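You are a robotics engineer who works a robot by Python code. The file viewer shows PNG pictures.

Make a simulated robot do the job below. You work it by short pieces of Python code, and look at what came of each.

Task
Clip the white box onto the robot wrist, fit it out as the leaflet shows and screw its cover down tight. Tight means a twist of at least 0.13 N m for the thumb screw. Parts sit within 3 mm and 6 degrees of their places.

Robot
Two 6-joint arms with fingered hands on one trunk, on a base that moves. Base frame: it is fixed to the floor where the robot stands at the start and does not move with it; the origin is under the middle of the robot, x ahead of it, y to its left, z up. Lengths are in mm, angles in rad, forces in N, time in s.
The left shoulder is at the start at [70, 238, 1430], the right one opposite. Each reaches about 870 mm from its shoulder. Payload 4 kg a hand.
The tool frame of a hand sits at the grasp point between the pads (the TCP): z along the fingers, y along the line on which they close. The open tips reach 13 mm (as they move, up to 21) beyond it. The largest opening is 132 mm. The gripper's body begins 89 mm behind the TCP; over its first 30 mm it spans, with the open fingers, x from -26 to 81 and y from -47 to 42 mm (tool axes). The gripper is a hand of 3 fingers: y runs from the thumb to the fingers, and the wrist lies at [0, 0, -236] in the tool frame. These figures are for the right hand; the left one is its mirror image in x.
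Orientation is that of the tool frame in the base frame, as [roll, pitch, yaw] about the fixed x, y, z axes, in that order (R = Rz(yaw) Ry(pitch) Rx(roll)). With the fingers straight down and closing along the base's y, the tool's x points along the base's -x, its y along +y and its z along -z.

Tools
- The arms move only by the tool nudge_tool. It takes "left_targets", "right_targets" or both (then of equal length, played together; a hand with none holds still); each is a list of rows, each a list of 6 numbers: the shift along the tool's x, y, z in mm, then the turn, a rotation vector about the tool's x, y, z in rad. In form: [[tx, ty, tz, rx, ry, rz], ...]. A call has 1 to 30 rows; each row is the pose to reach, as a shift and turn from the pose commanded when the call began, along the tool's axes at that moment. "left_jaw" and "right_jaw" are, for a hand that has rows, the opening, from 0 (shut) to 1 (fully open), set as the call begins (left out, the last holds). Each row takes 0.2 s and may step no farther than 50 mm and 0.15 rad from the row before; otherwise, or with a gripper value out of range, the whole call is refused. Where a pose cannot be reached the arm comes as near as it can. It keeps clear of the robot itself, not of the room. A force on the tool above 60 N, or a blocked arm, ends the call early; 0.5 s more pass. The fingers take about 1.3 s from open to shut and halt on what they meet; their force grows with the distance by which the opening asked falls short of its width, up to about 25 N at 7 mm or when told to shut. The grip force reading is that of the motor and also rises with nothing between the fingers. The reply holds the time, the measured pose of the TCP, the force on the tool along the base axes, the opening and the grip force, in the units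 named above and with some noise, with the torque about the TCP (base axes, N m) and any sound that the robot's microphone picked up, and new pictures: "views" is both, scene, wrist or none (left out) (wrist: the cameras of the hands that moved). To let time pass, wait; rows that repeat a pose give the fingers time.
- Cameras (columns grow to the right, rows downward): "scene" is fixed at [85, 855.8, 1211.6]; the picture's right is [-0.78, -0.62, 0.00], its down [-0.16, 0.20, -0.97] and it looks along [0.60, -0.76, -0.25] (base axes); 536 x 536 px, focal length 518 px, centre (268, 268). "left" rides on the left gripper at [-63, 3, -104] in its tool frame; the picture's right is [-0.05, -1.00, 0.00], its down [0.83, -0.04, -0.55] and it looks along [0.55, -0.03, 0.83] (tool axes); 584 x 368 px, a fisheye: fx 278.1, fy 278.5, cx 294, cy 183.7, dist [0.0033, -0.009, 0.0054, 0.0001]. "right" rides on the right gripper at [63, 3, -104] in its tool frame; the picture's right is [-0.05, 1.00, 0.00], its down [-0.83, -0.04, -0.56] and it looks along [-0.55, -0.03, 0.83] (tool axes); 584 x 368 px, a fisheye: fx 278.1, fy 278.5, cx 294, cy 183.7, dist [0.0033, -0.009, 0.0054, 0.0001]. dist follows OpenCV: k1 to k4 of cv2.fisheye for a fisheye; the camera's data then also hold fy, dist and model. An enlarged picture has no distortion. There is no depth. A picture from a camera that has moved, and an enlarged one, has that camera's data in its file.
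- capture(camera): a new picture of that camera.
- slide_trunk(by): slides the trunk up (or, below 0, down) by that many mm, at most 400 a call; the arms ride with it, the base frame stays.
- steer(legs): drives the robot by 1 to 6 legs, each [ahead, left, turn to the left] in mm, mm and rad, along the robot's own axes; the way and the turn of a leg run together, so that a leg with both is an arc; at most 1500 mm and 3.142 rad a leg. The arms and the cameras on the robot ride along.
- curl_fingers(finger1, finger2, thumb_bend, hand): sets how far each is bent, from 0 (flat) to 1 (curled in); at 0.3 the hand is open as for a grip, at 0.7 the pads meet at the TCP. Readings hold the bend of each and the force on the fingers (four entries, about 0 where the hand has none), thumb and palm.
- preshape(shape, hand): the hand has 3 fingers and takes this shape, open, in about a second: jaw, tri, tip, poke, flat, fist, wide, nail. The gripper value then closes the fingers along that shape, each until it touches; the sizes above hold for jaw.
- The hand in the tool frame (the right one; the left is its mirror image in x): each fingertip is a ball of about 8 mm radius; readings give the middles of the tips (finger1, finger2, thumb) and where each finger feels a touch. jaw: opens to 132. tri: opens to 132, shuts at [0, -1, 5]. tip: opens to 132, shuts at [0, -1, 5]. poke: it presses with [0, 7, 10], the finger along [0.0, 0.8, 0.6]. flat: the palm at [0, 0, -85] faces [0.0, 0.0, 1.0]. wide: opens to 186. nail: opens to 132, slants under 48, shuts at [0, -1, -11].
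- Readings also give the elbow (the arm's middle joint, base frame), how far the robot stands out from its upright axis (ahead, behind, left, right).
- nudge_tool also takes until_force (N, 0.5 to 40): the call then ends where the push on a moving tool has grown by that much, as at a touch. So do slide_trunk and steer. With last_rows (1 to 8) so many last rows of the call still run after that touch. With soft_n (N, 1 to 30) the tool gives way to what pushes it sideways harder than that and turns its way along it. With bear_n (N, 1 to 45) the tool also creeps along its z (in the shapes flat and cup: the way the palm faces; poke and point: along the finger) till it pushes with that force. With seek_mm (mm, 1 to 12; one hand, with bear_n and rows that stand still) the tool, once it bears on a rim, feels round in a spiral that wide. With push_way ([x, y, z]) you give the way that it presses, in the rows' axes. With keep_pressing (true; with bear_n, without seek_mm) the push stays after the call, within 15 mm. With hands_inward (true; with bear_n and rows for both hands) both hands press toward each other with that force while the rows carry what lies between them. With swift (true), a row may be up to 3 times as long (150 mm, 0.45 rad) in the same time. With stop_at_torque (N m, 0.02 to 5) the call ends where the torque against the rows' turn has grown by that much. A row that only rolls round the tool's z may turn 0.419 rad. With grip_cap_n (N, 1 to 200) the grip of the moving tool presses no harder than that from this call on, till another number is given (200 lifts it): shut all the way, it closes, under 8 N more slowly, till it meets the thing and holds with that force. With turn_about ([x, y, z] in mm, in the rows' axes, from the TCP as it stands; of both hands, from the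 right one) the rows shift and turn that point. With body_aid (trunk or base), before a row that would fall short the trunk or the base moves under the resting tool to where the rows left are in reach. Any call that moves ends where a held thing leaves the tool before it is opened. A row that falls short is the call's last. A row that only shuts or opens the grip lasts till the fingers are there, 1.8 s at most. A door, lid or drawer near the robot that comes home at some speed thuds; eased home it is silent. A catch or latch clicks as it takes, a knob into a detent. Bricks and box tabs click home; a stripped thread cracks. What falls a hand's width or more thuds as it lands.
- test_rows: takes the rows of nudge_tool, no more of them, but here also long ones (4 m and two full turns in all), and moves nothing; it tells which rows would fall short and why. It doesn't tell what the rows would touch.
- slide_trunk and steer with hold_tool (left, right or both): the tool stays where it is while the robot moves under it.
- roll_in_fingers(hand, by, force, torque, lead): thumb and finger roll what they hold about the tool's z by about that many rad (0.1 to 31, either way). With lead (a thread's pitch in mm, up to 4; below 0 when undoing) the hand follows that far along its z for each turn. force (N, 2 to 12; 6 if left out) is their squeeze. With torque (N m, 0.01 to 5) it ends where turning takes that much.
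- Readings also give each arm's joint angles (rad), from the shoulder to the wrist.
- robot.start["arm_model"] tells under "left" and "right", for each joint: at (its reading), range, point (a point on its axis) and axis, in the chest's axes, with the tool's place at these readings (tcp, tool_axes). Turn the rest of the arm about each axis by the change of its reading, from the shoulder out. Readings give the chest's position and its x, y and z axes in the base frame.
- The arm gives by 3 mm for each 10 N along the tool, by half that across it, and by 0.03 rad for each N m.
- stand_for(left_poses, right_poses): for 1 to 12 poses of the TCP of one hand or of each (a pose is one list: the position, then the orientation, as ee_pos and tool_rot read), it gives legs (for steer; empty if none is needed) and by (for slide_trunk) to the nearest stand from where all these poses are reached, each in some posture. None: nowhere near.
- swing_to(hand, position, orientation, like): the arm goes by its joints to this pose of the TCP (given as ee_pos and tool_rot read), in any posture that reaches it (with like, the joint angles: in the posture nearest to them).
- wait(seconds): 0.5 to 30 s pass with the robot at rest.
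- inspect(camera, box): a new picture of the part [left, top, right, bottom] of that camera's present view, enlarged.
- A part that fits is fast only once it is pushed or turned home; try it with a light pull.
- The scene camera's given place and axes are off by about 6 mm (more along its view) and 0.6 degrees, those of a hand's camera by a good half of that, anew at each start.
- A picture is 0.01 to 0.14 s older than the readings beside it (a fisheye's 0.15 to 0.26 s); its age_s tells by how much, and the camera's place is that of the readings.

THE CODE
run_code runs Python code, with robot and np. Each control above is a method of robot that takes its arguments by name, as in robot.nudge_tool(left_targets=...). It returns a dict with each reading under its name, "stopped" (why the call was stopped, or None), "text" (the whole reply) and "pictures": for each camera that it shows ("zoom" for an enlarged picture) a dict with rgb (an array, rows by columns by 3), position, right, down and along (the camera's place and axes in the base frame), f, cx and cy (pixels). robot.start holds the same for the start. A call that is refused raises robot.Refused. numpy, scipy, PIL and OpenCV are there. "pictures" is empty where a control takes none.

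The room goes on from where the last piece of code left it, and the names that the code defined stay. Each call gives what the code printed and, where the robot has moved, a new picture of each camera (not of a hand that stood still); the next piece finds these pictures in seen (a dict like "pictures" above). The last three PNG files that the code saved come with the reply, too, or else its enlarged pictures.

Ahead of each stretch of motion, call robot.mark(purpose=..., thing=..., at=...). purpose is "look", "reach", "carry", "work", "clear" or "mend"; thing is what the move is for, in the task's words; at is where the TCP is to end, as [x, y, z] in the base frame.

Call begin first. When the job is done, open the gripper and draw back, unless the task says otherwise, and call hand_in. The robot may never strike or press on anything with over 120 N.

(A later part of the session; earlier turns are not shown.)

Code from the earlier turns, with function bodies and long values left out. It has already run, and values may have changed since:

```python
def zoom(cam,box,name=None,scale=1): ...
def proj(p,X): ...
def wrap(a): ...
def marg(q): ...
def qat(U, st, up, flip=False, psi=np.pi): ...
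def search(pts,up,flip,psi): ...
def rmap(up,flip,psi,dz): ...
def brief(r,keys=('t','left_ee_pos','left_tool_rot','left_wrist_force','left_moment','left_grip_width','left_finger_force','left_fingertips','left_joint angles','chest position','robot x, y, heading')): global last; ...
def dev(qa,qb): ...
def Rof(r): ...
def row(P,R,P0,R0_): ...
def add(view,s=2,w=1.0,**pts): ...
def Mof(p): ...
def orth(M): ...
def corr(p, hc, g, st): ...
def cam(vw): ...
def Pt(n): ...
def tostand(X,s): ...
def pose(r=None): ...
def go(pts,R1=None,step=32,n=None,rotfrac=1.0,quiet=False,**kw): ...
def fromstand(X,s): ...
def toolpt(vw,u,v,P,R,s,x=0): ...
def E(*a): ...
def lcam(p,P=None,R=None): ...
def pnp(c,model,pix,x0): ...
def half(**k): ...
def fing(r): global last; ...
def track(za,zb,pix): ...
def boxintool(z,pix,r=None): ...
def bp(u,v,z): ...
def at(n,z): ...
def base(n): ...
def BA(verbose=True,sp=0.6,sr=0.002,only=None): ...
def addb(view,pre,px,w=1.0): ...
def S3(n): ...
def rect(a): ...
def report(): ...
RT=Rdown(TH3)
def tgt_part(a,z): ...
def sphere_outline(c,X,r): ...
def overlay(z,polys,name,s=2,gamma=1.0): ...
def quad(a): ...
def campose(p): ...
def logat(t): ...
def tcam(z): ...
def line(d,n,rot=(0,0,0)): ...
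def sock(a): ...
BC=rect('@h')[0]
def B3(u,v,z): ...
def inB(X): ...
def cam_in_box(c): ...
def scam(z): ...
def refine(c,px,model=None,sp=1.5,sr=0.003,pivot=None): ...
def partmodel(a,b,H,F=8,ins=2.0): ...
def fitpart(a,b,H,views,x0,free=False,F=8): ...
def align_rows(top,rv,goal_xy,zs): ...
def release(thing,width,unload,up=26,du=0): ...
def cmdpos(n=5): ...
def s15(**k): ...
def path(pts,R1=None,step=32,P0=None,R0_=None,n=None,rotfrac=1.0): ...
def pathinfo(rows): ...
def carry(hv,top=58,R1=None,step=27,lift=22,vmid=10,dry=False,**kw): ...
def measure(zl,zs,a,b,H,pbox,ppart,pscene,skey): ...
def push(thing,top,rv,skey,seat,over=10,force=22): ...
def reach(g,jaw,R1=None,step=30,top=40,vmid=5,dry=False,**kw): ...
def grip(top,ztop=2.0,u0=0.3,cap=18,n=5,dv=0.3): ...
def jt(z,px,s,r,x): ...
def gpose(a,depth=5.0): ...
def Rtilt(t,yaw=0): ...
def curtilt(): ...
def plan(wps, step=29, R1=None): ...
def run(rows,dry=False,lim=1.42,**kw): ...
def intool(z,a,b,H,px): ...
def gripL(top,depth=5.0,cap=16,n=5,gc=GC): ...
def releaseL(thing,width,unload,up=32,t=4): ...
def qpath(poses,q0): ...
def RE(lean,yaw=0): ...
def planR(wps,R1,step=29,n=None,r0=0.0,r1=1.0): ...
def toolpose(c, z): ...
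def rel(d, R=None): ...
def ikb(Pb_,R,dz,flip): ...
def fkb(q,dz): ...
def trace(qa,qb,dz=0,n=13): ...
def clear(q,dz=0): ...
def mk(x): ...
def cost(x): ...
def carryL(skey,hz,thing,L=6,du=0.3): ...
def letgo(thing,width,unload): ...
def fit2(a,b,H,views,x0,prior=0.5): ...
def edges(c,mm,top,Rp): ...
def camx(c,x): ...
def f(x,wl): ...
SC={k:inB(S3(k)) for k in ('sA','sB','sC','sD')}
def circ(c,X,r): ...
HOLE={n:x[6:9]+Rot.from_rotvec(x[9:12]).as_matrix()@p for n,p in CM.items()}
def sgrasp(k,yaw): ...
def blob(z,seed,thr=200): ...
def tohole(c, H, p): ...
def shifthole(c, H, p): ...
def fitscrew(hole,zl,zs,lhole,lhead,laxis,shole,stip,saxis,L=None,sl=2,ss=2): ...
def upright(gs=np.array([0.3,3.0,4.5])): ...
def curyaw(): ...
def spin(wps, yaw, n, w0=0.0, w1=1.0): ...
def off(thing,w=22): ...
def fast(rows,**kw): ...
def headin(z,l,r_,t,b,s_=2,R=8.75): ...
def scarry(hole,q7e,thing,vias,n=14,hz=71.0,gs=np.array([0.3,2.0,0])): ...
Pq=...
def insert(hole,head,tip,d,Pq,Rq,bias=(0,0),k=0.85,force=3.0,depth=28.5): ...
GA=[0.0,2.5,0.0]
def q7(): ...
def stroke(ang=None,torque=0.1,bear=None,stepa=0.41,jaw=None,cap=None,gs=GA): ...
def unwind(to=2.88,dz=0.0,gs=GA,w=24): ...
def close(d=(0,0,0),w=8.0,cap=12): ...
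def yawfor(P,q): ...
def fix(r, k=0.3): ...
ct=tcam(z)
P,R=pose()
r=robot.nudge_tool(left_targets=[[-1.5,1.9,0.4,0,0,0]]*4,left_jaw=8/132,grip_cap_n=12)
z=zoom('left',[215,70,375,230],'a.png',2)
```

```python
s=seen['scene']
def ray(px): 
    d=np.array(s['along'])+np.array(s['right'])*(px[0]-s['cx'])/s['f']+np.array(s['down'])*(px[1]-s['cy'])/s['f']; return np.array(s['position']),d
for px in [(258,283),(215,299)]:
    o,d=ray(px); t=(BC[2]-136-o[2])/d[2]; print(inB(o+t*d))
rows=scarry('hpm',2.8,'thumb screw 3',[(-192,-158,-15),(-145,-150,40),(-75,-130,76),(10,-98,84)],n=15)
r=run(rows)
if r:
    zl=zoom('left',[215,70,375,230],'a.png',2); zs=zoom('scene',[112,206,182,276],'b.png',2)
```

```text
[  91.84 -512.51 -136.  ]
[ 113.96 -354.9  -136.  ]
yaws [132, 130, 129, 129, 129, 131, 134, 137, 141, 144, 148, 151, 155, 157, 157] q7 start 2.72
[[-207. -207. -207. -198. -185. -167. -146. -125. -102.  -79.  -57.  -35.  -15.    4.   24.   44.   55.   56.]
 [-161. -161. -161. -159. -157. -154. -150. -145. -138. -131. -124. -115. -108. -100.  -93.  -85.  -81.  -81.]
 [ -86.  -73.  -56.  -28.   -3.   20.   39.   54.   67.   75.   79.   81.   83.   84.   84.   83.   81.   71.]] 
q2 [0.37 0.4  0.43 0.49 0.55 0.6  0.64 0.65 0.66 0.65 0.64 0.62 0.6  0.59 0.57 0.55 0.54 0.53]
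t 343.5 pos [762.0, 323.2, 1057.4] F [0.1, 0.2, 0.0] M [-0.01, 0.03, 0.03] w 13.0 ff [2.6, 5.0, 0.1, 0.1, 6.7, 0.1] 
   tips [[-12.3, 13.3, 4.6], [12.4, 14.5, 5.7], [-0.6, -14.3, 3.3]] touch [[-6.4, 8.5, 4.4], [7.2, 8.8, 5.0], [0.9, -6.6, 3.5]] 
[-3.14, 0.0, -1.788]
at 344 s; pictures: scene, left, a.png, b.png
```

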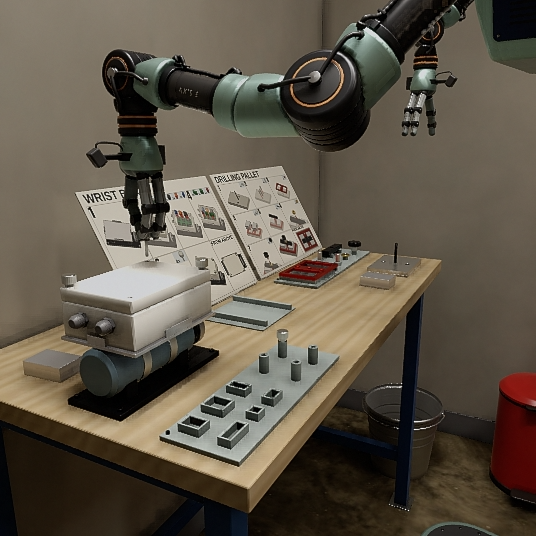

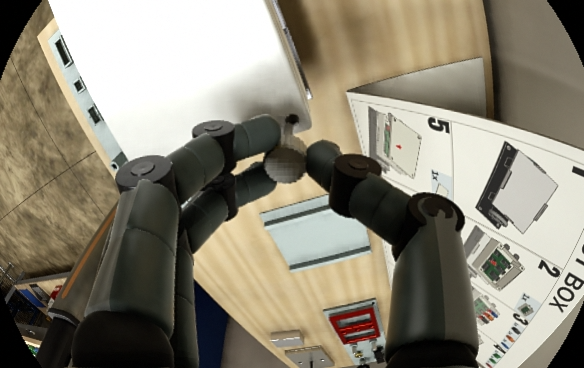

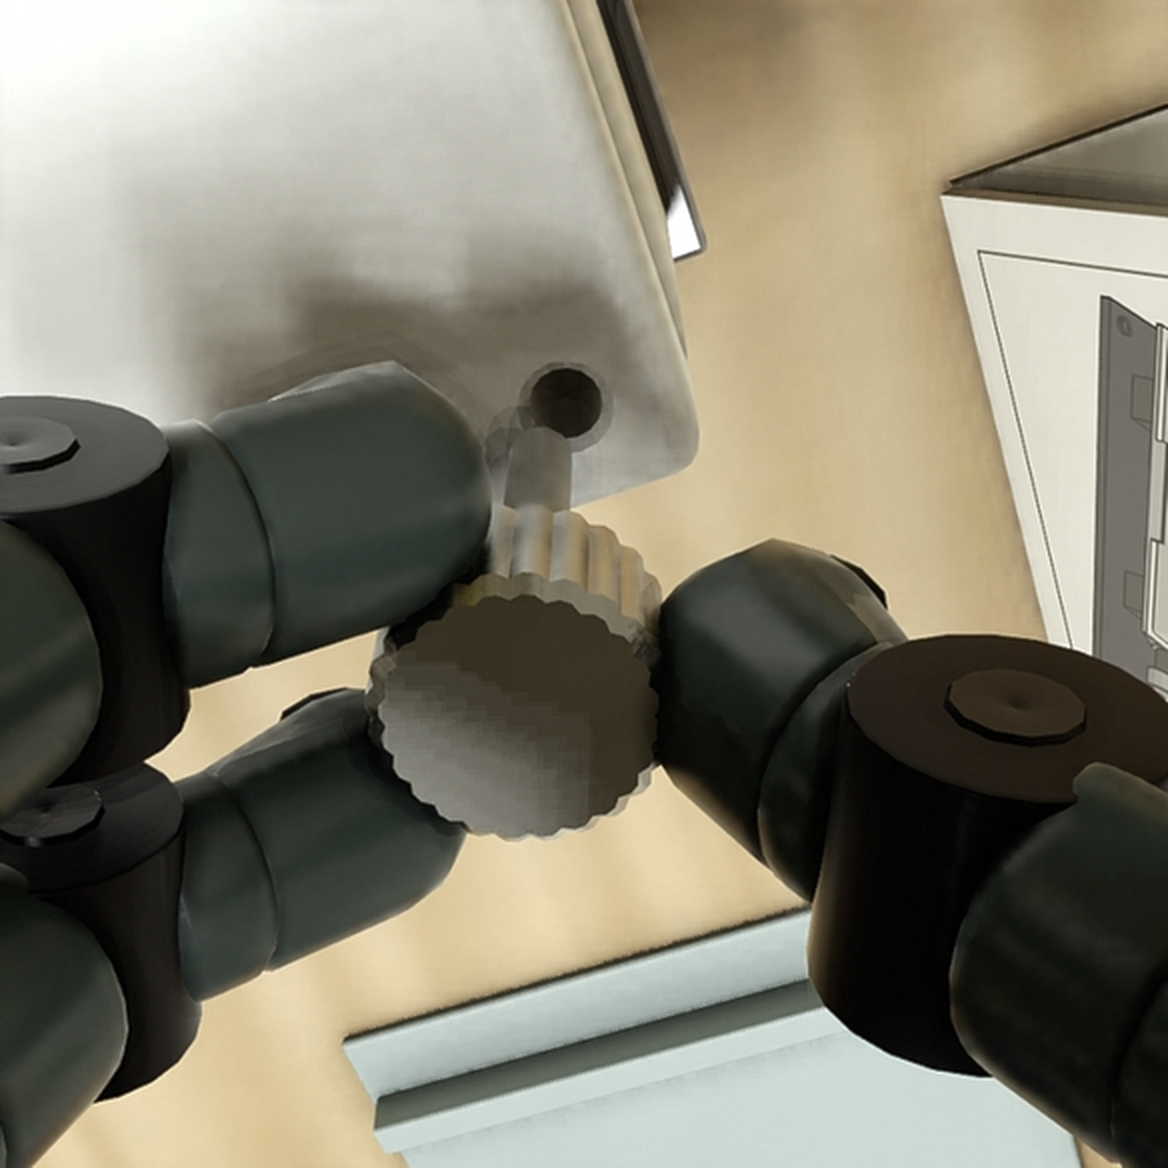

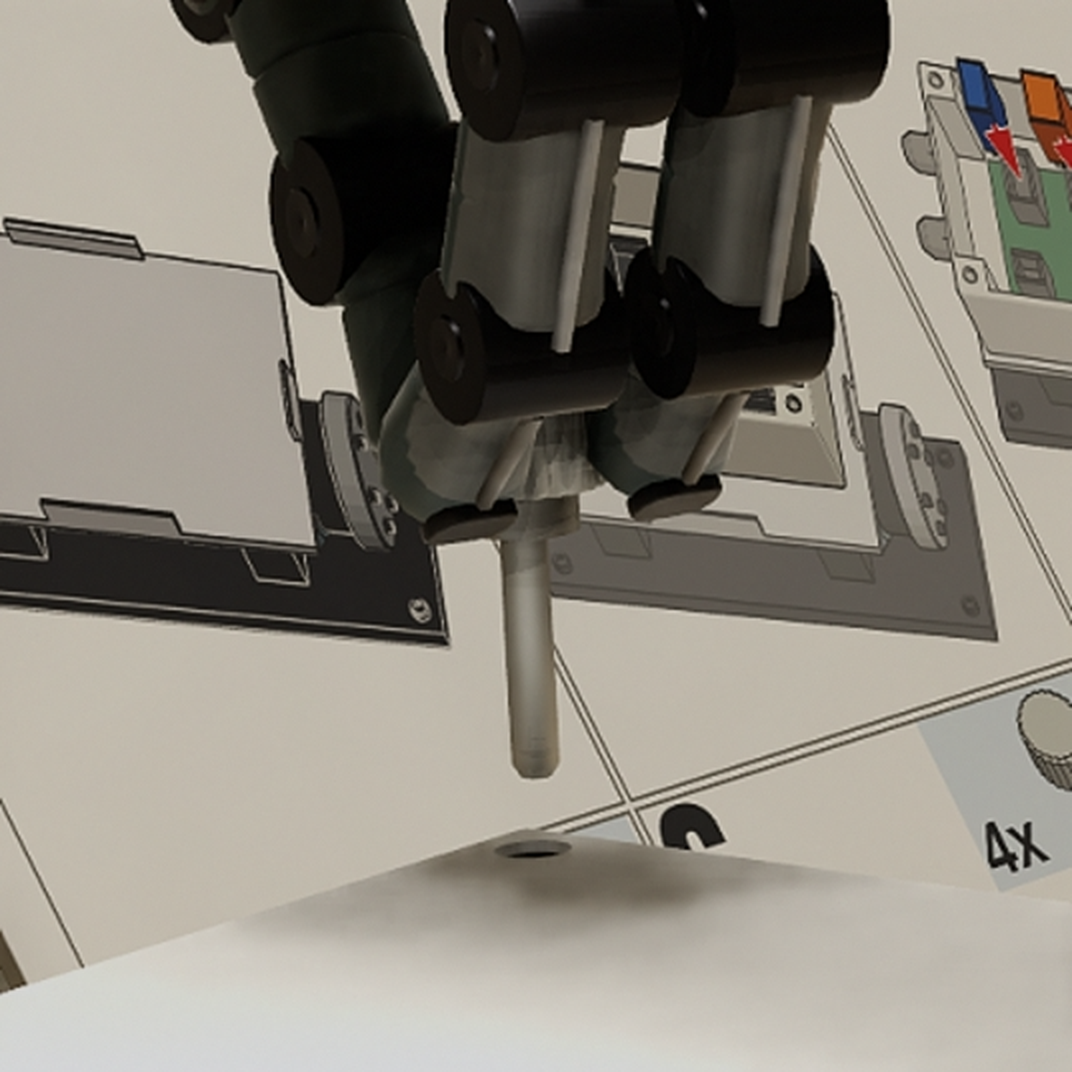

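```python
head,tip,d,Pq,Rq=fitscrew('hpm',zl,zs,(566,406),(520,716),[(540,455),(537,500)],(534,847),(536,775),[(526,560),(531,680)],L=45.3)
print(inB(pose()[0]),inB(cmdpos()),Pq)
```

```text
Traceback (most recent call last):
  File "code203", line 1, in <module>
    head,tip,d,Pq,Rq=fitscrew('hpm',zl,zs,(566,406),(520,716),[(540,455),(537,500)],(534,847),(536,775),[(526,560),(531,680)],L=45.3)
                     ~~~~~~~~^^^^^^^^^^^^^^^^^^^^^^^^^^^^^^^^^^^^^^^^^^^^^^^^^^^^^^^^^^^^^^^^^^^^^^^^^^^^^^^^^^^^^^^^^^^^^^^^^^^^^^^^
  File "code171", line 7, in fitscrew
    H=HOLE[hole]; c1=shifthole(cam_in_box(lcam(zl)),H,np.array(lhole)/sl); c2=shifthole(camx(scam(zs),SCX),H,np.array(shole)/ss)
                     ~~~~~~~~~^^^^^^^^^^^^^^^^^^^^^^^^^^^^^^^^^^^^^^^^^^^
  File "code171", line 5, in shifthole
    o,d=ray(c,*p); e=(H-o)-d*((H-o)@d); q=dict(c); q['position']=c['position']+e; print('  cam slid',e.round(2)); return q
        ~~~^^^^^^
TypeError: ray() takes 1 positional argument but 3 were given
at 344 s; pictures: none, as the robot has not moved
```

```python
import linecache
L_=linecache.cache['code4'][2]; i0=[i for i,l in enumerate(L_) if l.startswith('def ray')][0]; i1=i0+1
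while i1<len(L_) and (L_[i1].startswith(' ') or not L_[i1].strip()): i1+=1
src=''.join(L_[i0:i1]); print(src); exec(src)
head,tip,d,Pq,Rq=fitscrew('hpm',zl,zs,(566,406),(520,716),[(540,455),(537,500)],(534,847),(536,775),[(526,560),(531,680)],L=45.3)
print(inB(pose()[0]),inB(cmdpos()),Pq)
```

```text
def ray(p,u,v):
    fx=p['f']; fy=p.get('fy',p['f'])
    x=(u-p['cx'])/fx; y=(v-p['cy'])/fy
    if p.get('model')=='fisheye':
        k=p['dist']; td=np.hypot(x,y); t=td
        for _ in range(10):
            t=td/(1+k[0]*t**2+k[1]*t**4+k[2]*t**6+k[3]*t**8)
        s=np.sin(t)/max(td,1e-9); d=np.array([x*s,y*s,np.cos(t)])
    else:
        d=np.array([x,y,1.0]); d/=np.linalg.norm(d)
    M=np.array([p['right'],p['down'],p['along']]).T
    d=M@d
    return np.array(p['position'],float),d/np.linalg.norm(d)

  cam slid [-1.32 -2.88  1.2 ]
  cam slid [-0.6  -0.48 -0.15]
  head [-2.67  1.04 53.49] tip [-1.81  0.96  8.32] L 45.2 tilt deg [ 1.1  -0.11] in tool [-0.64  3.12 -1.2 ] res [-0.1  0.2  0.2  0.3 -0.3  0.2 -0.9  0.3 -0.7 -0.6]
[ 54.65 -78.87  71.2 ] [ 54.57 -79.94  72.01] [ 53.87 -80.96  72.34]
at 344 s; pictures: scene
```

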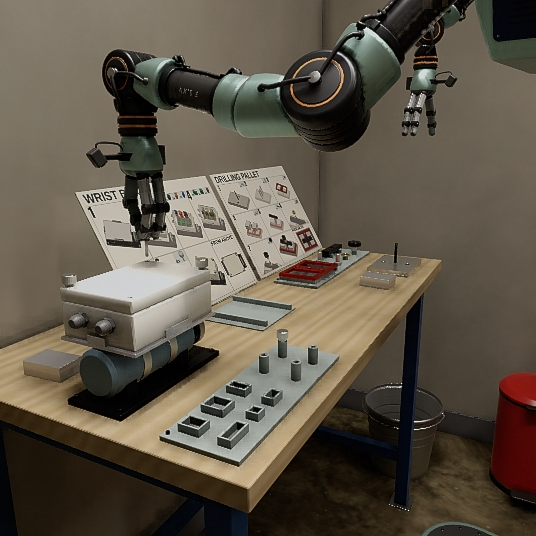

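```python
r=insert('hpm',head,tip,d,Pq,Rq,bias=(0.2,0.0))
zl=zoom('left',[215,70,375,230],'a.png',2); zs=zoom('scene',[112,216,182,286],'b.png',1)
```

```text
t 346.5 pos [765.2, 322.4, 1025.9] F [-0.9, 1.5, -0.4] M [0.02, 0.02, -0.01] w 12.6 ff [4.3, 5.9, 0.0, 0.1, 7.2, 0.0] 
   tips [[-12.7, 13.1, 4.8], [12.4, 14.5, 5.7], [-0.6, -14.3, 3.3]] touch [[-6.8, 9.0, 4.8], [8.7, 9.5, 5.4], [0.7, -6.7, 3.3]] stopped in row 12 (left hand): the force on the tool changed by as much as was asked; the commanded pose now lies on the row's line, as far along as the tool got
[] [ 57.66 -80.22  39.7 ] [ 57.35 -81.01  40.06] [3.14, -0.001, -1.787]
at 346 s; pictures: scene, left, a.png, b.png
```

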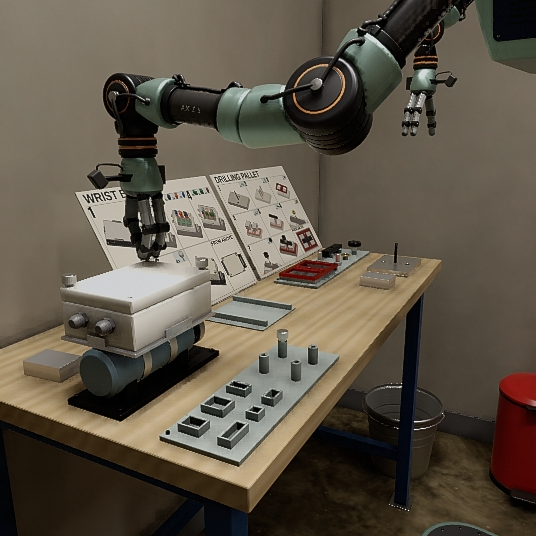

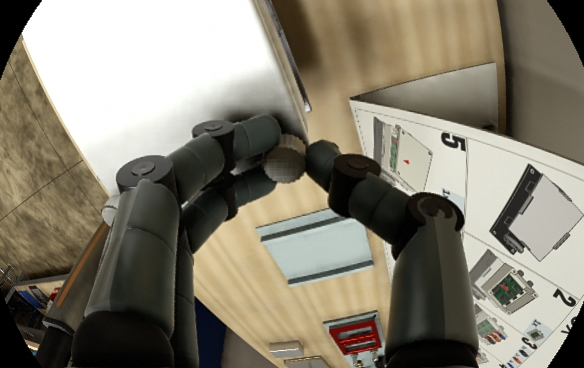

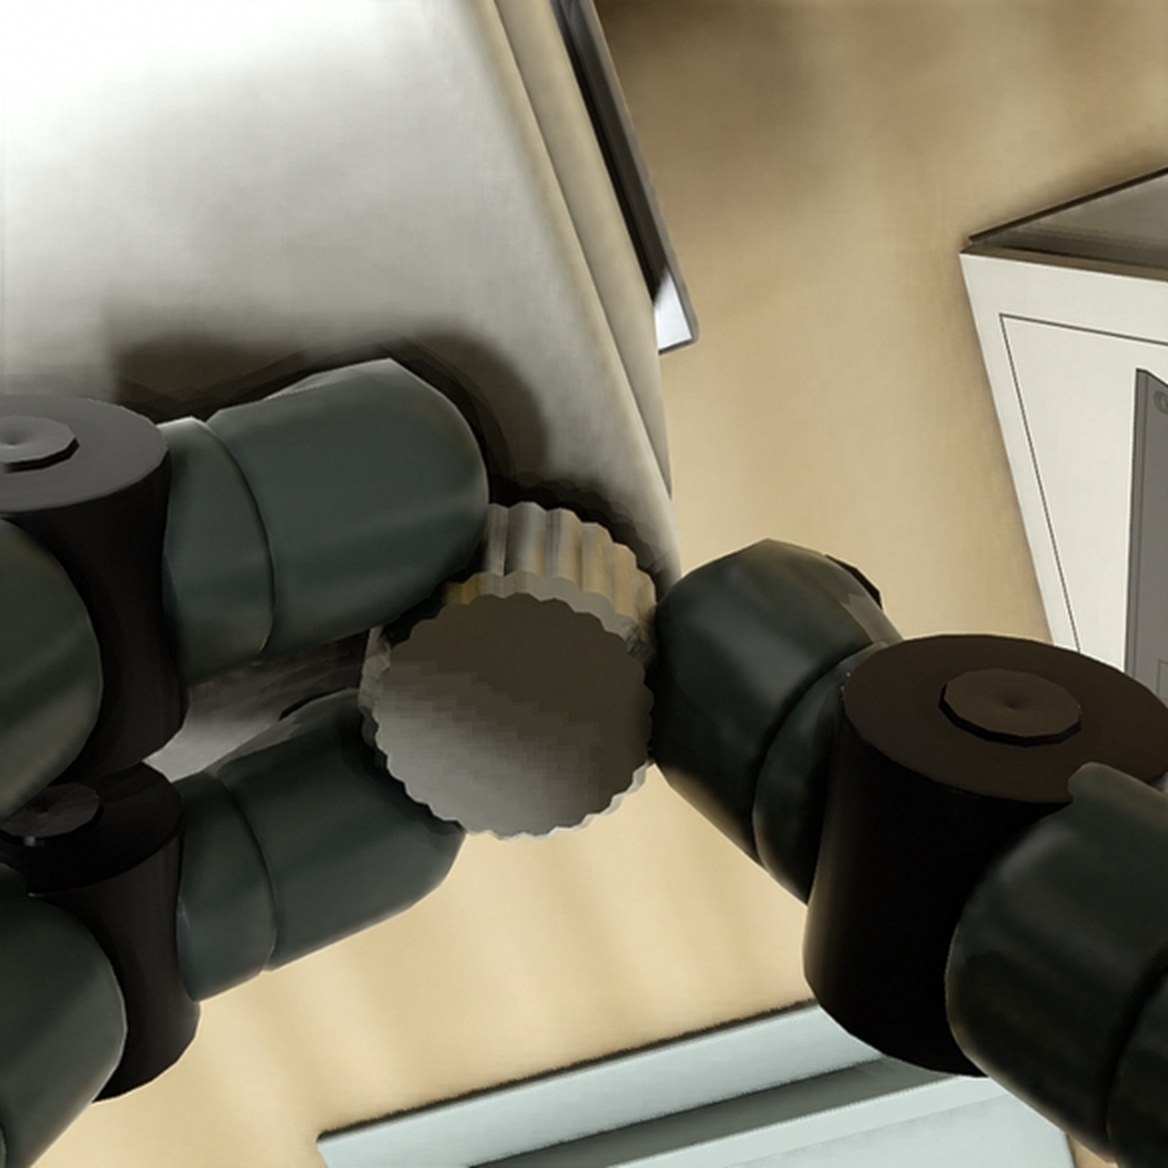

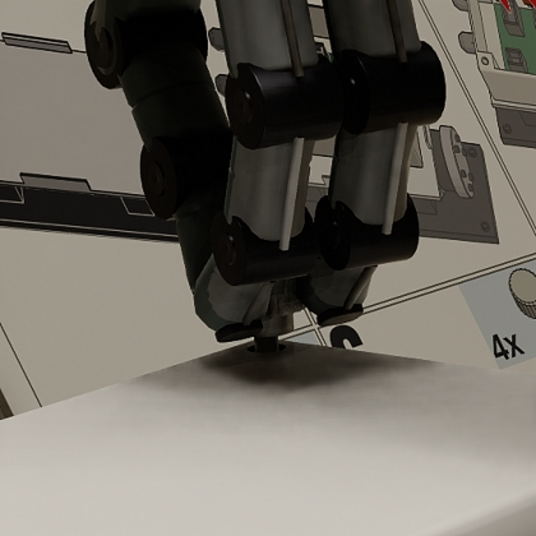

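```python
robot.mark(purpose='work',thing='thumb screw 3',at=[float(x) for x in B3(55,-80,37.5)])
q_=q7(); r=stroke(bear=2.0); TOT3=q_-q7()
zl=zoom('left',[215,70,375,230],'a.png',1); zs=zoom('scene',[112,216,182,286],'b.png',1); print(GA,TOT3)
```

```text
t 350.8 pos [764.5, 323.9, 1024.7] F [-1.4, 1.1, 1.7] M [0.0, 0.02, 0.01] w 12.0 ff [4.9, 7.5, 0.0, 0.0, 9.7, 0.1] 
   tips [[-12.7, 13.1, 4.8], [12.0, 13.2, 4.8], [-0.1, -13.0, 3.4]] touch [[-7.2, 9.6, 5.0], [8.1, 9.3, 5.2], [1.5, -7.5, 4.7]] 
   turned 5.66 q7 -2.882 cmd [ 57.47 -79.64  38.15] []
[0.0, 2.5, 0.0] 5.662
at 351 s; pictures: scene, left, a.png, b.png
```

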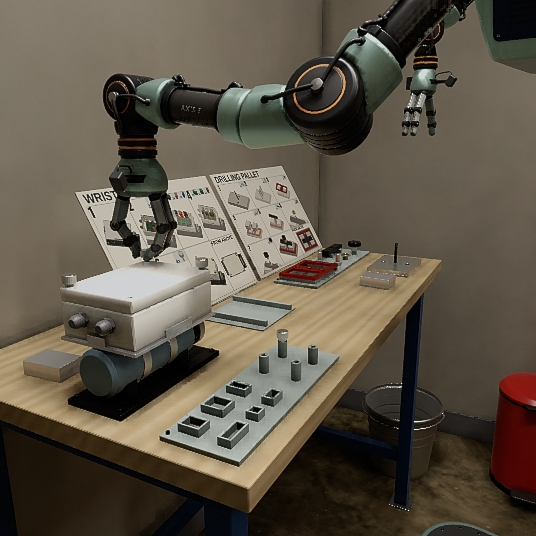

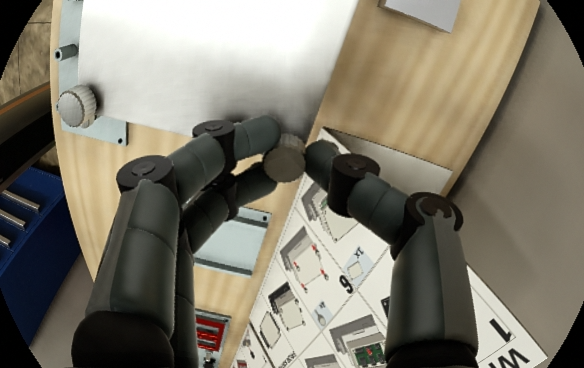

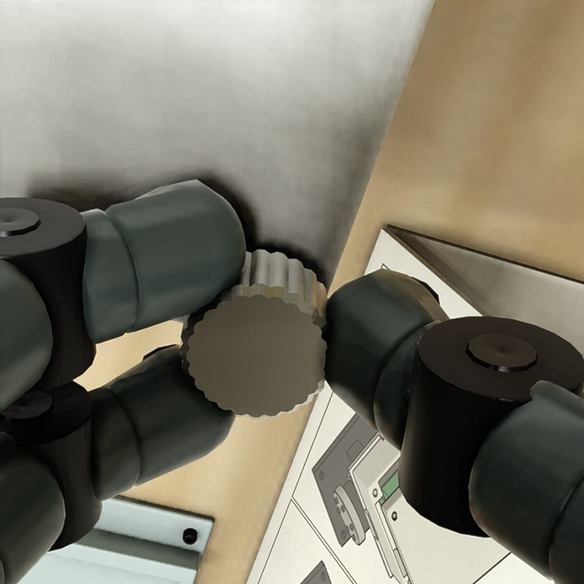

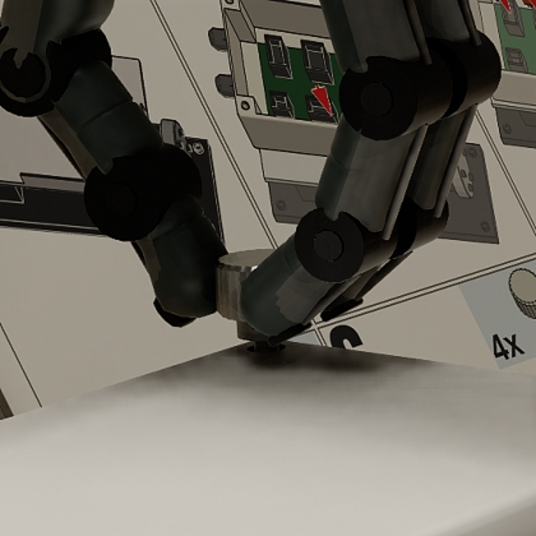

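```python
r=unwind()
zl=zoom('left',[215,70,375,230],'a.png',2)
```

```text
t 352.1 pos [765.4, 323.4, 1025.1] F [-0.87, 0.86, 0.49] M [0.0, -0.01, 0.03] w 25.3 ff [0.0, 0.0, 0.0, 0.0, 0.0, 0.1] 
   tips [[-12.6, 20.5, 4.3], [12.7, 20.1, 4.6], [0.4, -21.5, 4.0]] touch None 
t 355.5 pos [764.8, 322.3, 1024.6] F [0.4, 0.4, -1.1] M [0.06, -0.02, 0.01] w 25.3 ff [0.1, 0.0, 0.0, 0.1, 0.0, 0.0] 
   tips [[-12.6, 20.5, 4.3], [12.7, 20.1, 4.6], [0.4, -21.5, 4.0]] touch None 
   q7 2.889 cmd [ 57.4  -80.54  38.11]
at 355 s; pictures: scene, left, a.png
```

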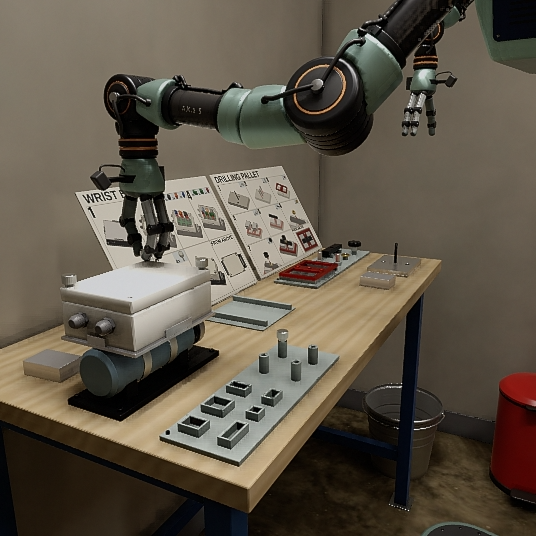

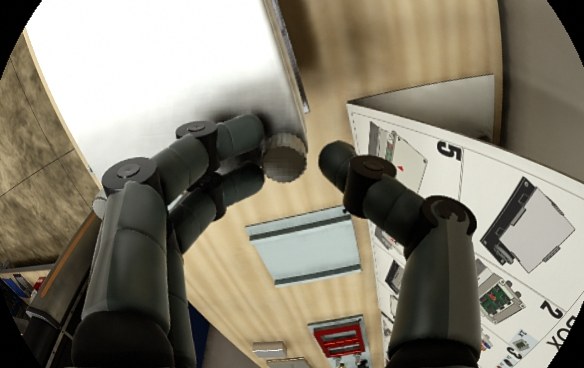

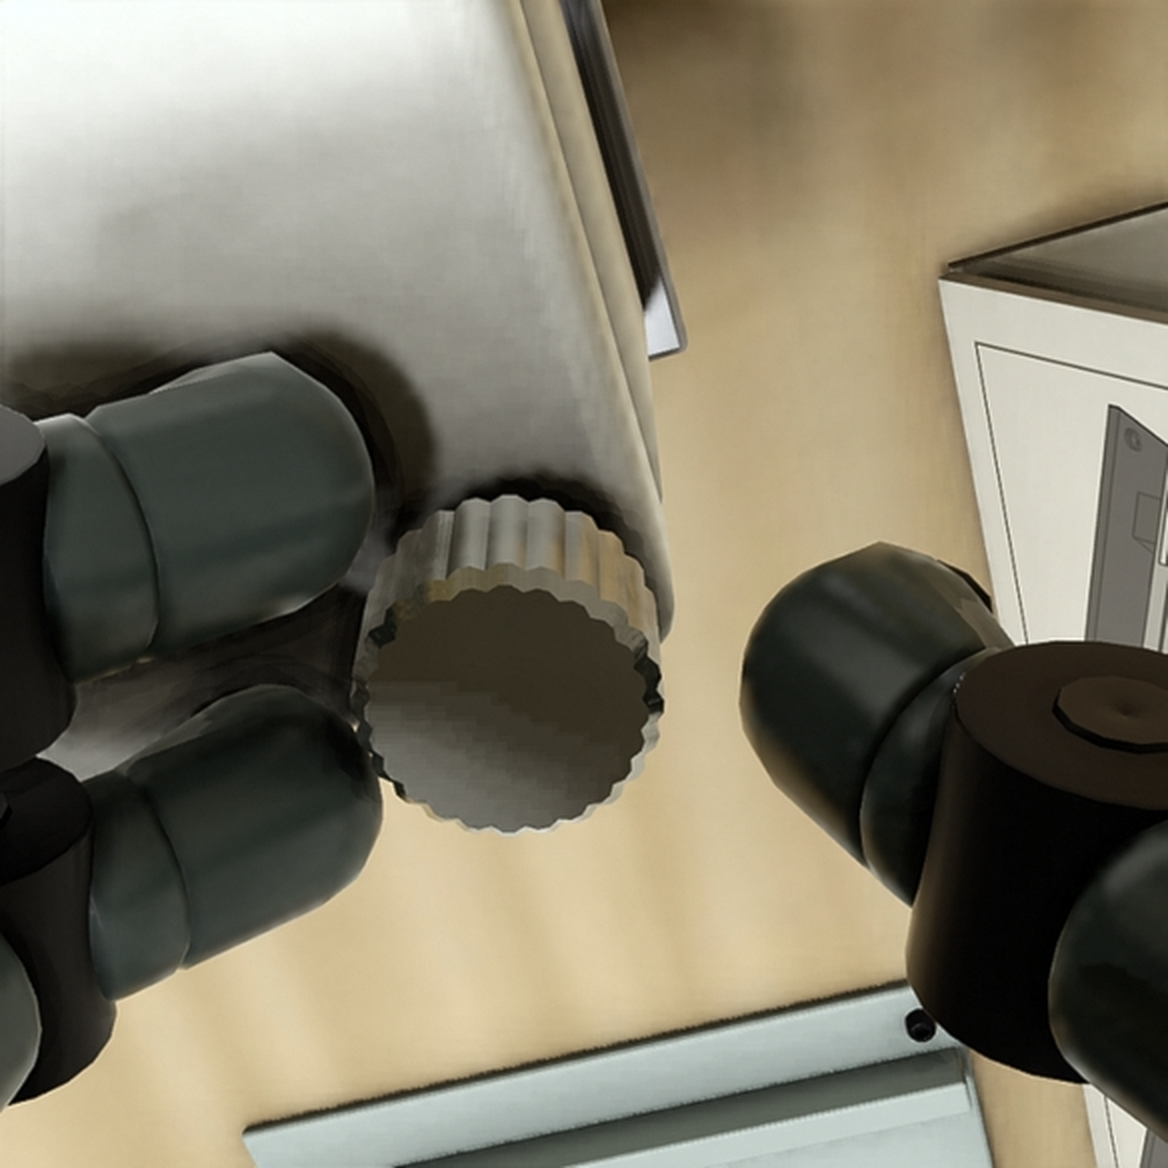

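```python
print(headin(zl,366,650,587,830))
r=close((-0.2,0.9,0.0))
q_=q7(); r=stroke(torque=0.1); TOT3+=q_-q7(); print(TOT3)
if not r['stopped']:
    r=unwind()
zl=zoom('left',[215,70,375,230],'a.png',2); zs=zoom('scene',[122,236,172,286],'b.png',1)
```

```text
(array([-1.27,  3.85, -2.04]), array([ 0.9, -0.9, -1. ,  1.1]))
t 357.6 pos [765.6, 321.4, 1024.1] F [-0.09, 0.36, 0.15] M [0.0, -0.03, 0.02] w 14.4 ff [3.4, 4.4, 0.0, 0.1, 9.1, 0.0] 
   tips [[-12.1, 12.6, 3.9], [12.0, 12.5, 4.2], [-1.1, -14.0, 3.1]] touch [[-7.2, 8.4, 4.6], [7.9, 8.8, 4.1], [1.7, -7.0, 2.4]] 
t 361.0 pos [763.9, 323.8, 1023.1] F [0.7, 2.0, 0.4] M [0.02, 0.03, 0.05] w 14.0 ff [4.0, 5.1, 0.0, 0.1, 9.4, 0.1] 
   tips [[-12.1, 12.6, 3.9], [12.7, 13.4, 4.9], [-1.1, -14.0, 3.1]] touch [[-7.0, 8.8, 4.0], [7.8, 8.8, 5.3], [1.0, -6.1, 3.5]] 
   turned 5.77 q7 -2.885 cmd [ 56.78 -79.23  38.42] []
11.434000000000001
t 362.3 pos [764.0, 322.3, 1025.6] F [0.23, 0.56, -1.0] M [0.03, 0.02, 0.0] w 24.3 ff [0.0, 0.0, 0.0, 0.1, 0.0, 0.0] 
   tips [[-12.3, 18.4, 4.8], [12.0, 19.2, 5.4], [0.2, -20.2, 3.8]] touch None 
t 365.7 pos [763.9, 323.0, 1024.5] F [0.4, -0.2, 0.4] M [0.0, -0.03, 0.0] w 25.4 ff [0.1, 0.1, 0.0, 0.0, 0.0, 0.0] 
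   tips [[-12.1, 19.4, 4.2], [12.0, 19.2, 5.4], [-0.7, -20.4, 4.0]] touch None 
   q7 2.885 cmd [ 56.48 -80.59  38.33]
at 366 s; pictures: scene, a.png, b.png
```

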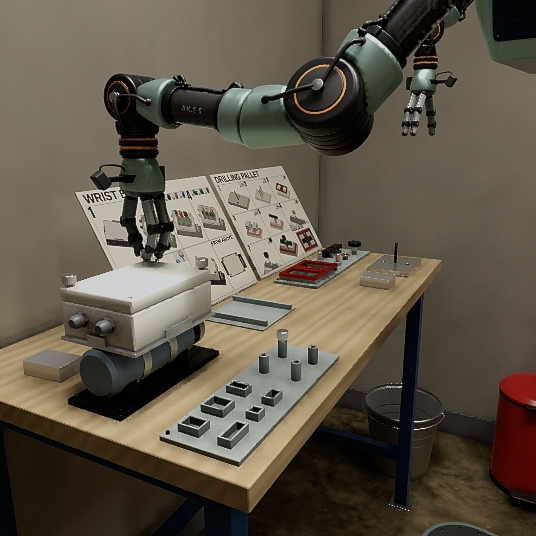

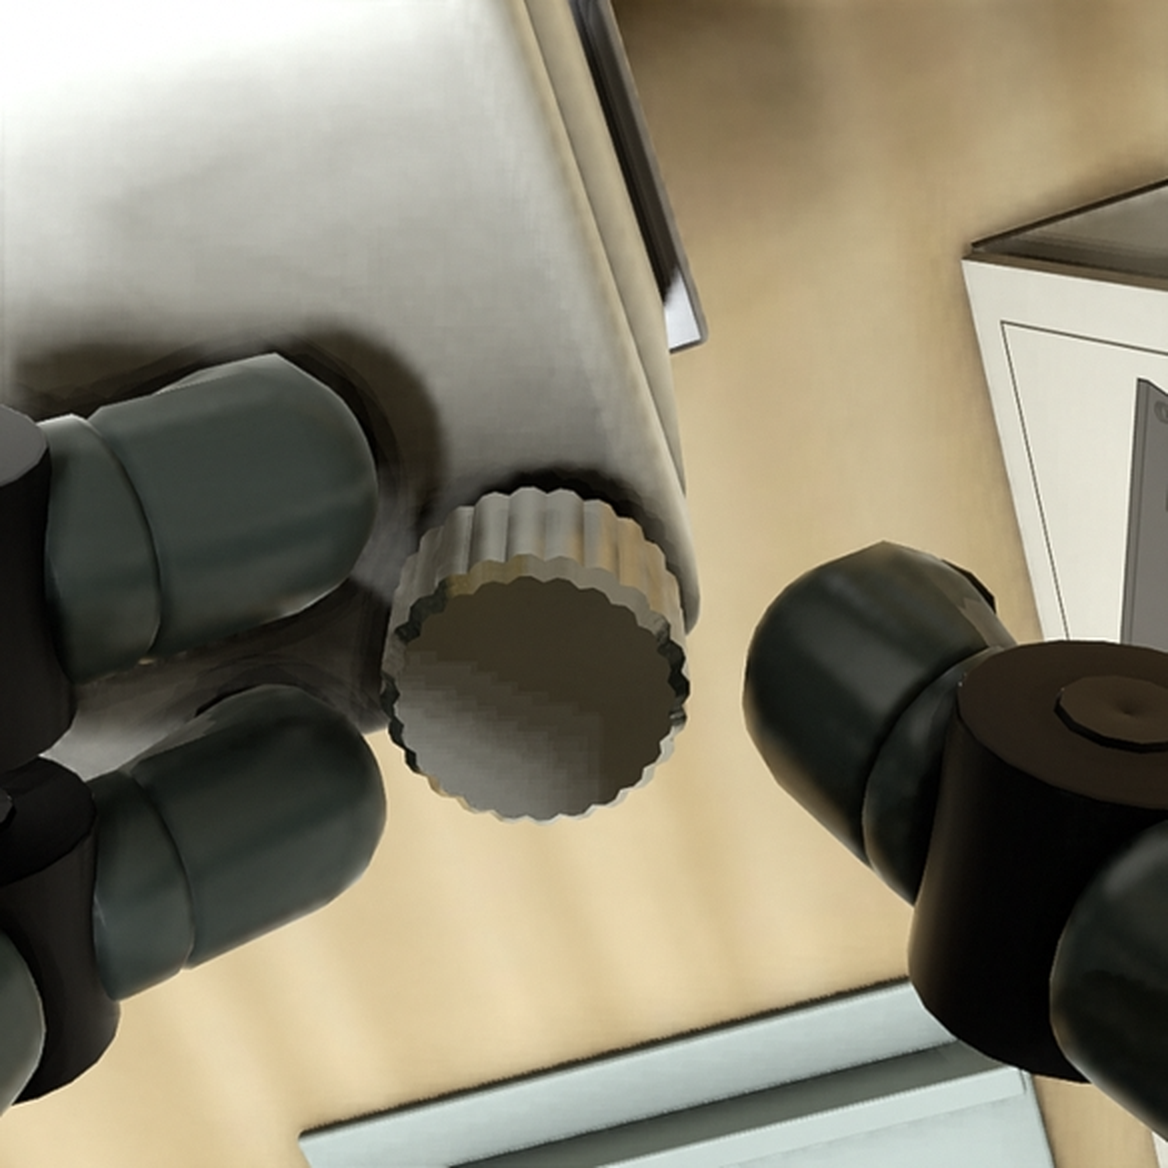

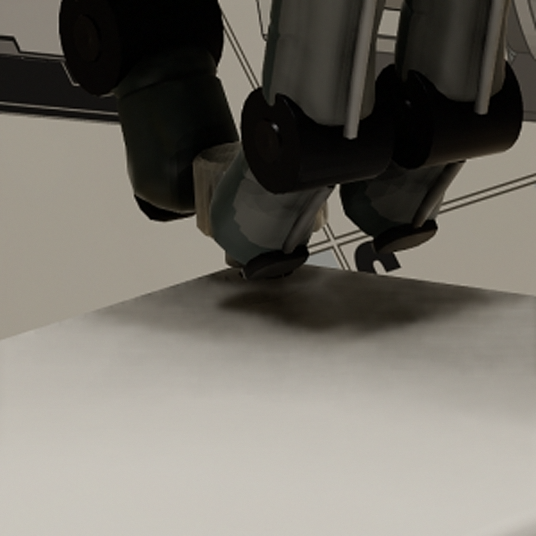

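```python
print(headin(zl,394,674,579,819))
r=close((-0.5,-0.4,0.2))
q_=q7(); r=stroke(torque=0.1); TOT3+=q_-q7(); print(TOT3)
if not r['stopped']:
    r=unwind()
    if r is not None:
        r=close((0,0,0.3))
        q_=q7(); r=stroke(torque=0.1); TOT3+=q_-q7(); print(TOT3)
zl=zoom('left',[215,70,375,230],'a.png',1); zs=zoom('scene',[122,236,172,286],'b.png',1)
```

```text
(array([-0.99,  2.26, -0.22]), array([ 1. , -1. , -1.1,  1.2]))
t 367.2 pos [764.9, 323.5, 1024.3] F [0.71, -0.15, -0.35] M [0.02, 0.0, 0.01] w 13.7 ff [2.7, 4.1, 0.0, 0.0, 8.2, 0.0] 
   tips [[-12.1, 12.6, 4.1], [12.4, 13.9, 5.5], [-0.3, -13.8, 3.7]] touch [[-7.4, 9.2, 3.9], [8.1, 9.1, 4.9], [0.8, -6.8, 2.9]] 
t 370.7 pos [764.6, 323.8, 1023.2] F [-0.3, -0.2, -0.1] M [0.02, 0.01, 0.03] w 12.1 ff [3.8, 5.9, 0.0, 0.0, 7.9, 0.0] 
   tips [[-12.3, 12.8, 4.8], [12.4, 13.9, 5.5], [0.3, -13.5, 4.0]] touch [[-6.6, 8.4, 5.5], [8.4, 8.8, 4.9], [1.0, -7.2, 4.5]] 
   turned 5.76 q7 -2.88 cmd [ 57.12 -78.64  38.25] []
17.196
t 371.9 pos [763.4, 323.3, 1024.9] F [-0.44, 0.47, -0.73] M [0.01, -0.03, -0.01] w 22.7 ff [0.1, 0.0, 0.1, 0.0, 0.0, 0.0] 
   tips [[-12.2, 18.6, 5.4], [12.4, 19.1, 5.1], [-0.1, -20.4, 4.0]] touch None 
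t 375.4 pos [764.9, 322.3, 1024.2] F [0.3, 0.0, 0.2] M [0.0, 0.01, 0.03] w 23.6 ff [0.0, 0.0, 0.0, 0.0, 0.0, 0.0] 
   tips [[-11.6, 20.2, 5.6], [12.4, 19.1, 5.1], [-0.3, -20.4, 4.2]] touch None 
   q7 2.88 cmd [ 57.48 -79.82  38.42]
t 376.8 pos [764.0, 323.0, 1023.3] F [1.81, -0.35, -0.42] M [0.0, 0.02, -0.03] w 13.4 ff [3.5, 4.8, 0.0, 0.1, 10.2, 0.0] 
   tips [[-12.2, 13.0, 3.5], [11.9, 12.7, 5.0], [-0.2, -14.4, 3.4]] touch [[-7.3, 9.4, 4.7], [7.7, 8.0, 5.3], [1.6, -7.8, 4.0]] 
t 380.3 pos [764.8, 323.5, 1023.4] F [2.7, -1.6, 0.3] M [-0.01, -0.01, 0.0] w 12.5 ff [3.7, 6.6, 0.1, 0.0, 10.6, 0.0] 
   tips [[-12.4, 14.0, 4.1], [11.9, 12.7, 5.0], [-0.2, -14.4, 3.4]] touch [[-6.8, 9.0, 4.1], [8.0, 9.2, 5.5], [0.6, -6.7, 4.0]] 
   turned 5.76 q7 -2.88 cmd [ 56.91 -79.07  37.65] []
22.952
at 380 s; pictures: scene, left, a.png, b.png
```

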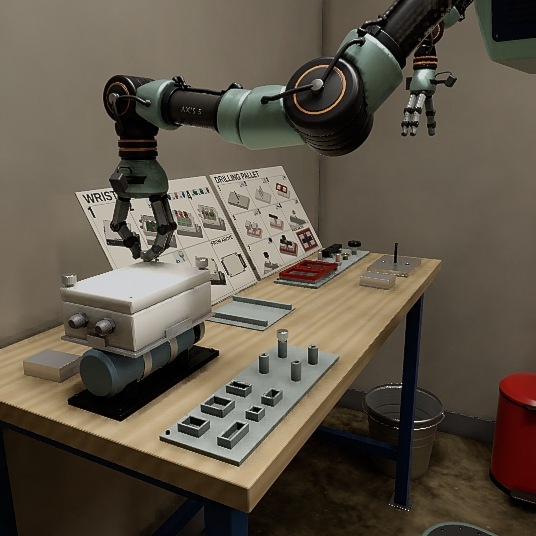

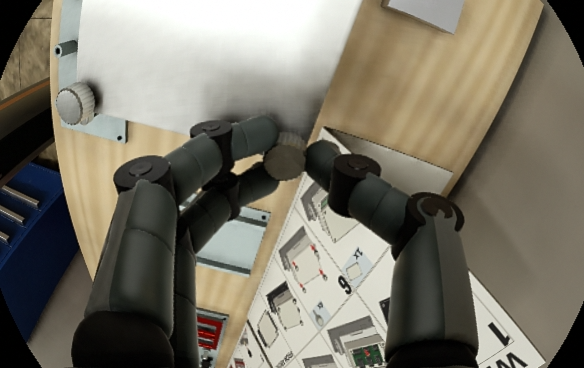

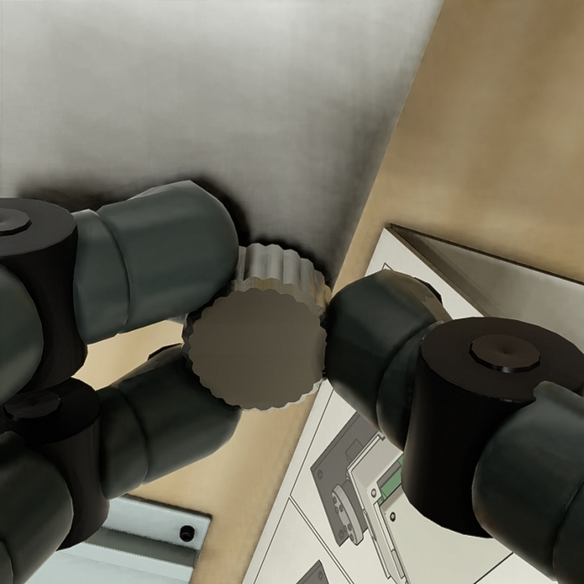

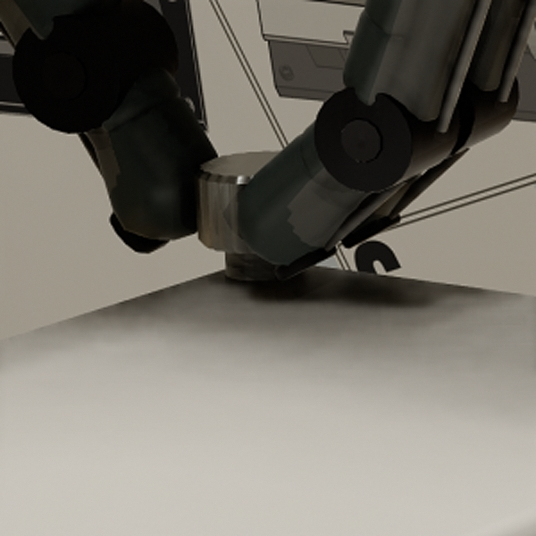

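```python
r=unwind(to=2.0)
if r is not None:
    dd=pose()[1].T@np.array([0.5,-0.3,0.0]); print(dd)
    r=close(tuple(dd),w=0.0,cap=22)
    q_=q7(); r=stroke(ang=4.3,torque=0.19,stepa=0.15); TOT3+=q_-q7(); print(TOT3, r['stopped'])
zl=zoom('left',[215,70,375,230],'a.png',1); zs=zoom('scene',[122,236,172,286],'b.png',1)
```

```text
t 381.5 pos [763.0, 323.6, 1023.6] F [0.7, -0.72, -0.89] M [0.01, 0.0, 0.02] w 24.8 ff [0.0, 0.0, 0.1, 0.0, 0.0, 0.0] 
   tips [[-12.1, 19.3, 4.9], [11.7, 20.2, 5.1], [0.1, -20.8, 3.5]] touch None 
t 384.4 pos [764.1, 321.4, 1023.9] F [0.3, -0.6, -1.1] M [0.01, 0.03, 0.0] w 25.0 ff [0.1, 0.0, 0.0, 0.1, 0.1, 0.1] 
   tips [[-12.1, 19.3, 4.9], [11.7, 20.2, 5.1], [0.1, -20.8, 3.5]] touch None 
   q7 2.009 cmd [ 55.6  -81.78  37.62]
[-0.25 -0.52 -0.  ]
t 385.9 pos [763.9, 321.0, 1023.5] F [-0.01, -0.1, -0.31] M [0.02, 0.02, 0.0] w 12.6 ff [5.5, 7.5, 0.0, 0.0, 12.9, 0.0] 
   tips [[-11.3, 13.2, 3.9], [12.0, 13.7, 5.0], [0.2, -13.5, 2.4]] touch [[-6.1, 9.8, 3.4], [6.7, 9.6, 4.6], [-0.3, -6.7, 3.0]] 
t 393.0 pos [764.6, 324.7, 1024.3] F [2.7, 0.6, -0.6] M [0.01, -0.01, 0.14] w 11.3 ff [10.0, 13.7, 0.0, 0.0, 18.7, 0.1] 
   tips [[-12.1, 13.3, 4.5], [12.1, 10.2, 4.6], [0.2, -13.5, 2.4]] touch [[-8.2, 9.0, 4.6], [6.5, 7.0, 5.0], [-1.2, -7.0, 3.1]] stopped in row 28 (left hand): the torque grew by the amount asked; the commanded pose is now the measured one
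   turned 3.94 q7 -1.936 cmd [ 56.33 -78.22  36.97] []
26.893 stopped in row 28 (left hand): the torque grew by the amount asked; the commanded pose is now the measured one
at 393 s; pictures: scene, left, a.png, b.png
```

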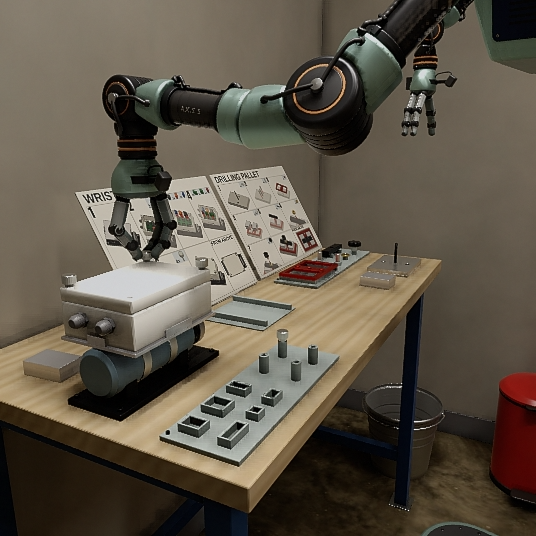

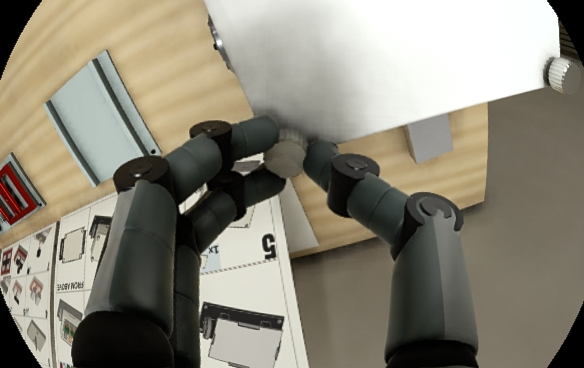

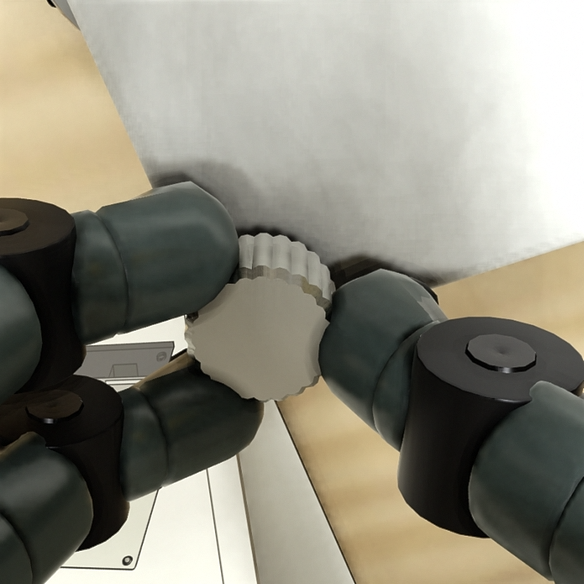

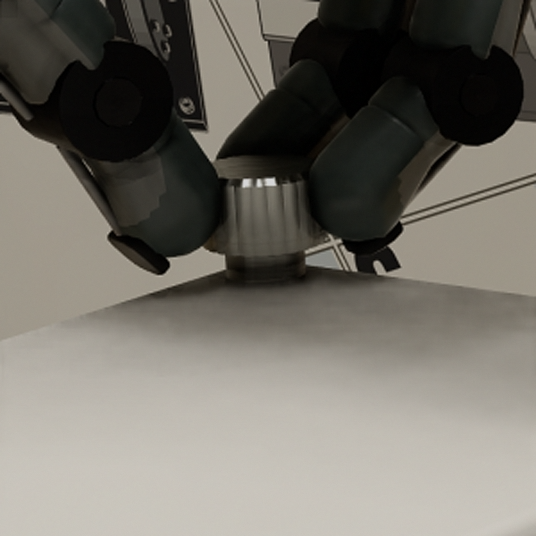

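```python
print([l for l in r['text'].split('\n') if 'heard' in l or 'sound' in l])
r=off('thumb screw 3',25)
assert max(r['left_finger forces'])<0.8
a=inB(cmdpos()); gb=sgrasp('sB',90); print(a,gb,curyaw())
rows=spin([(a[0]-1,a[1]-2,a[2]+20),(0,-115,60),(-80,-148,48),(-135,-160,5),(gb[0]+1,gb[1],gb[2]+35),tuple(gb)],90,16,w0=1/16,w1=15/16)
t=robot.test_rows(left_targets=rows)['text']; print(t[:200]); m=pathinfo(rows)
if t.startswith('every') and m<1.42:
    robot.mark(purpose='reach',thing='thumb screw 4',at=[float(x) for x in B3(*gb)])
    r=robot.nudge_tool(left_targets=rows+[rows[-1]],swift=True); fing(r); print(r['left_tool_rot'],r['left_joint angles'],inB(pose()[0]),inB(cmdpos()))
    z=zoom('left',[215,70,375,230],'a.png',2)
```

```text
[]
t 394.3 pos [763.4, 324.0, 1023.3] F [0.5, 0.0, 0.1] M [0.02, 0.01, 0.04] w 25.9 ff [0.0, 0.0, 0.1, 0.0, 0.0, 0.0] 
   tips [[-12.3, 20.8, 4.9], [12.9, 21.0, 5.0], [0.1, -21.1, 3.9]] touch None 
[ 56.44 -77.56  37.92] [-154.94 -162.61  -92.32] -113.03380896627509
every row is in reach
left fingertips at the last pose, as now bent (base frame): [[579.0, 224.0, 889.0], [555.0, 221.0, 889.0], [575.0, 182.0, 890.0]]
[[  56.   53.   40.   18.   -5.  -29.  -55.  -79. -103. -125. -139. -148. -153. -155. -155. -156.]
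 [ -78.  -81.  -91. -105. -118. -129. -139. -148. -154. -158. -160. -162. -163. -163. -163. -163.]
 [  53.   58.   59.   60.   60.   58.   54.   49.   37.   19.   -1.  -23.  -45.  -63.  -79.  -92.]] 
q2 [0.52 0.52 0.52 0.52 0.53 0.53 0.53 0.54 0.53 0.51 0.48 0.44 0.41 0.38 0.35 0.34]
t 398.6 pos [572.4, 203.7, 894.6] F [0.8, 0.5, 0.8] M [0.01, 0.01, -0.03] w 25.8 ff [0.1, 0.1, 0.1, 0.0, 0.1, 0.1] 
   tips [[-12.3, 20.8, 4.9], [12.3, 19.8, 5.2], [-0.2, -22.8, 4.2]] touch None 
[3.142, -0.006, -2.962] [-0.253, 0.346, 0.0, 1.765, 0.339, -1.503, 1.829] [-153.11 -162.91  -91.6 ] [-154.67 -163.6   -91.89]
at 399 s; pictures: scene, left, a.png
```

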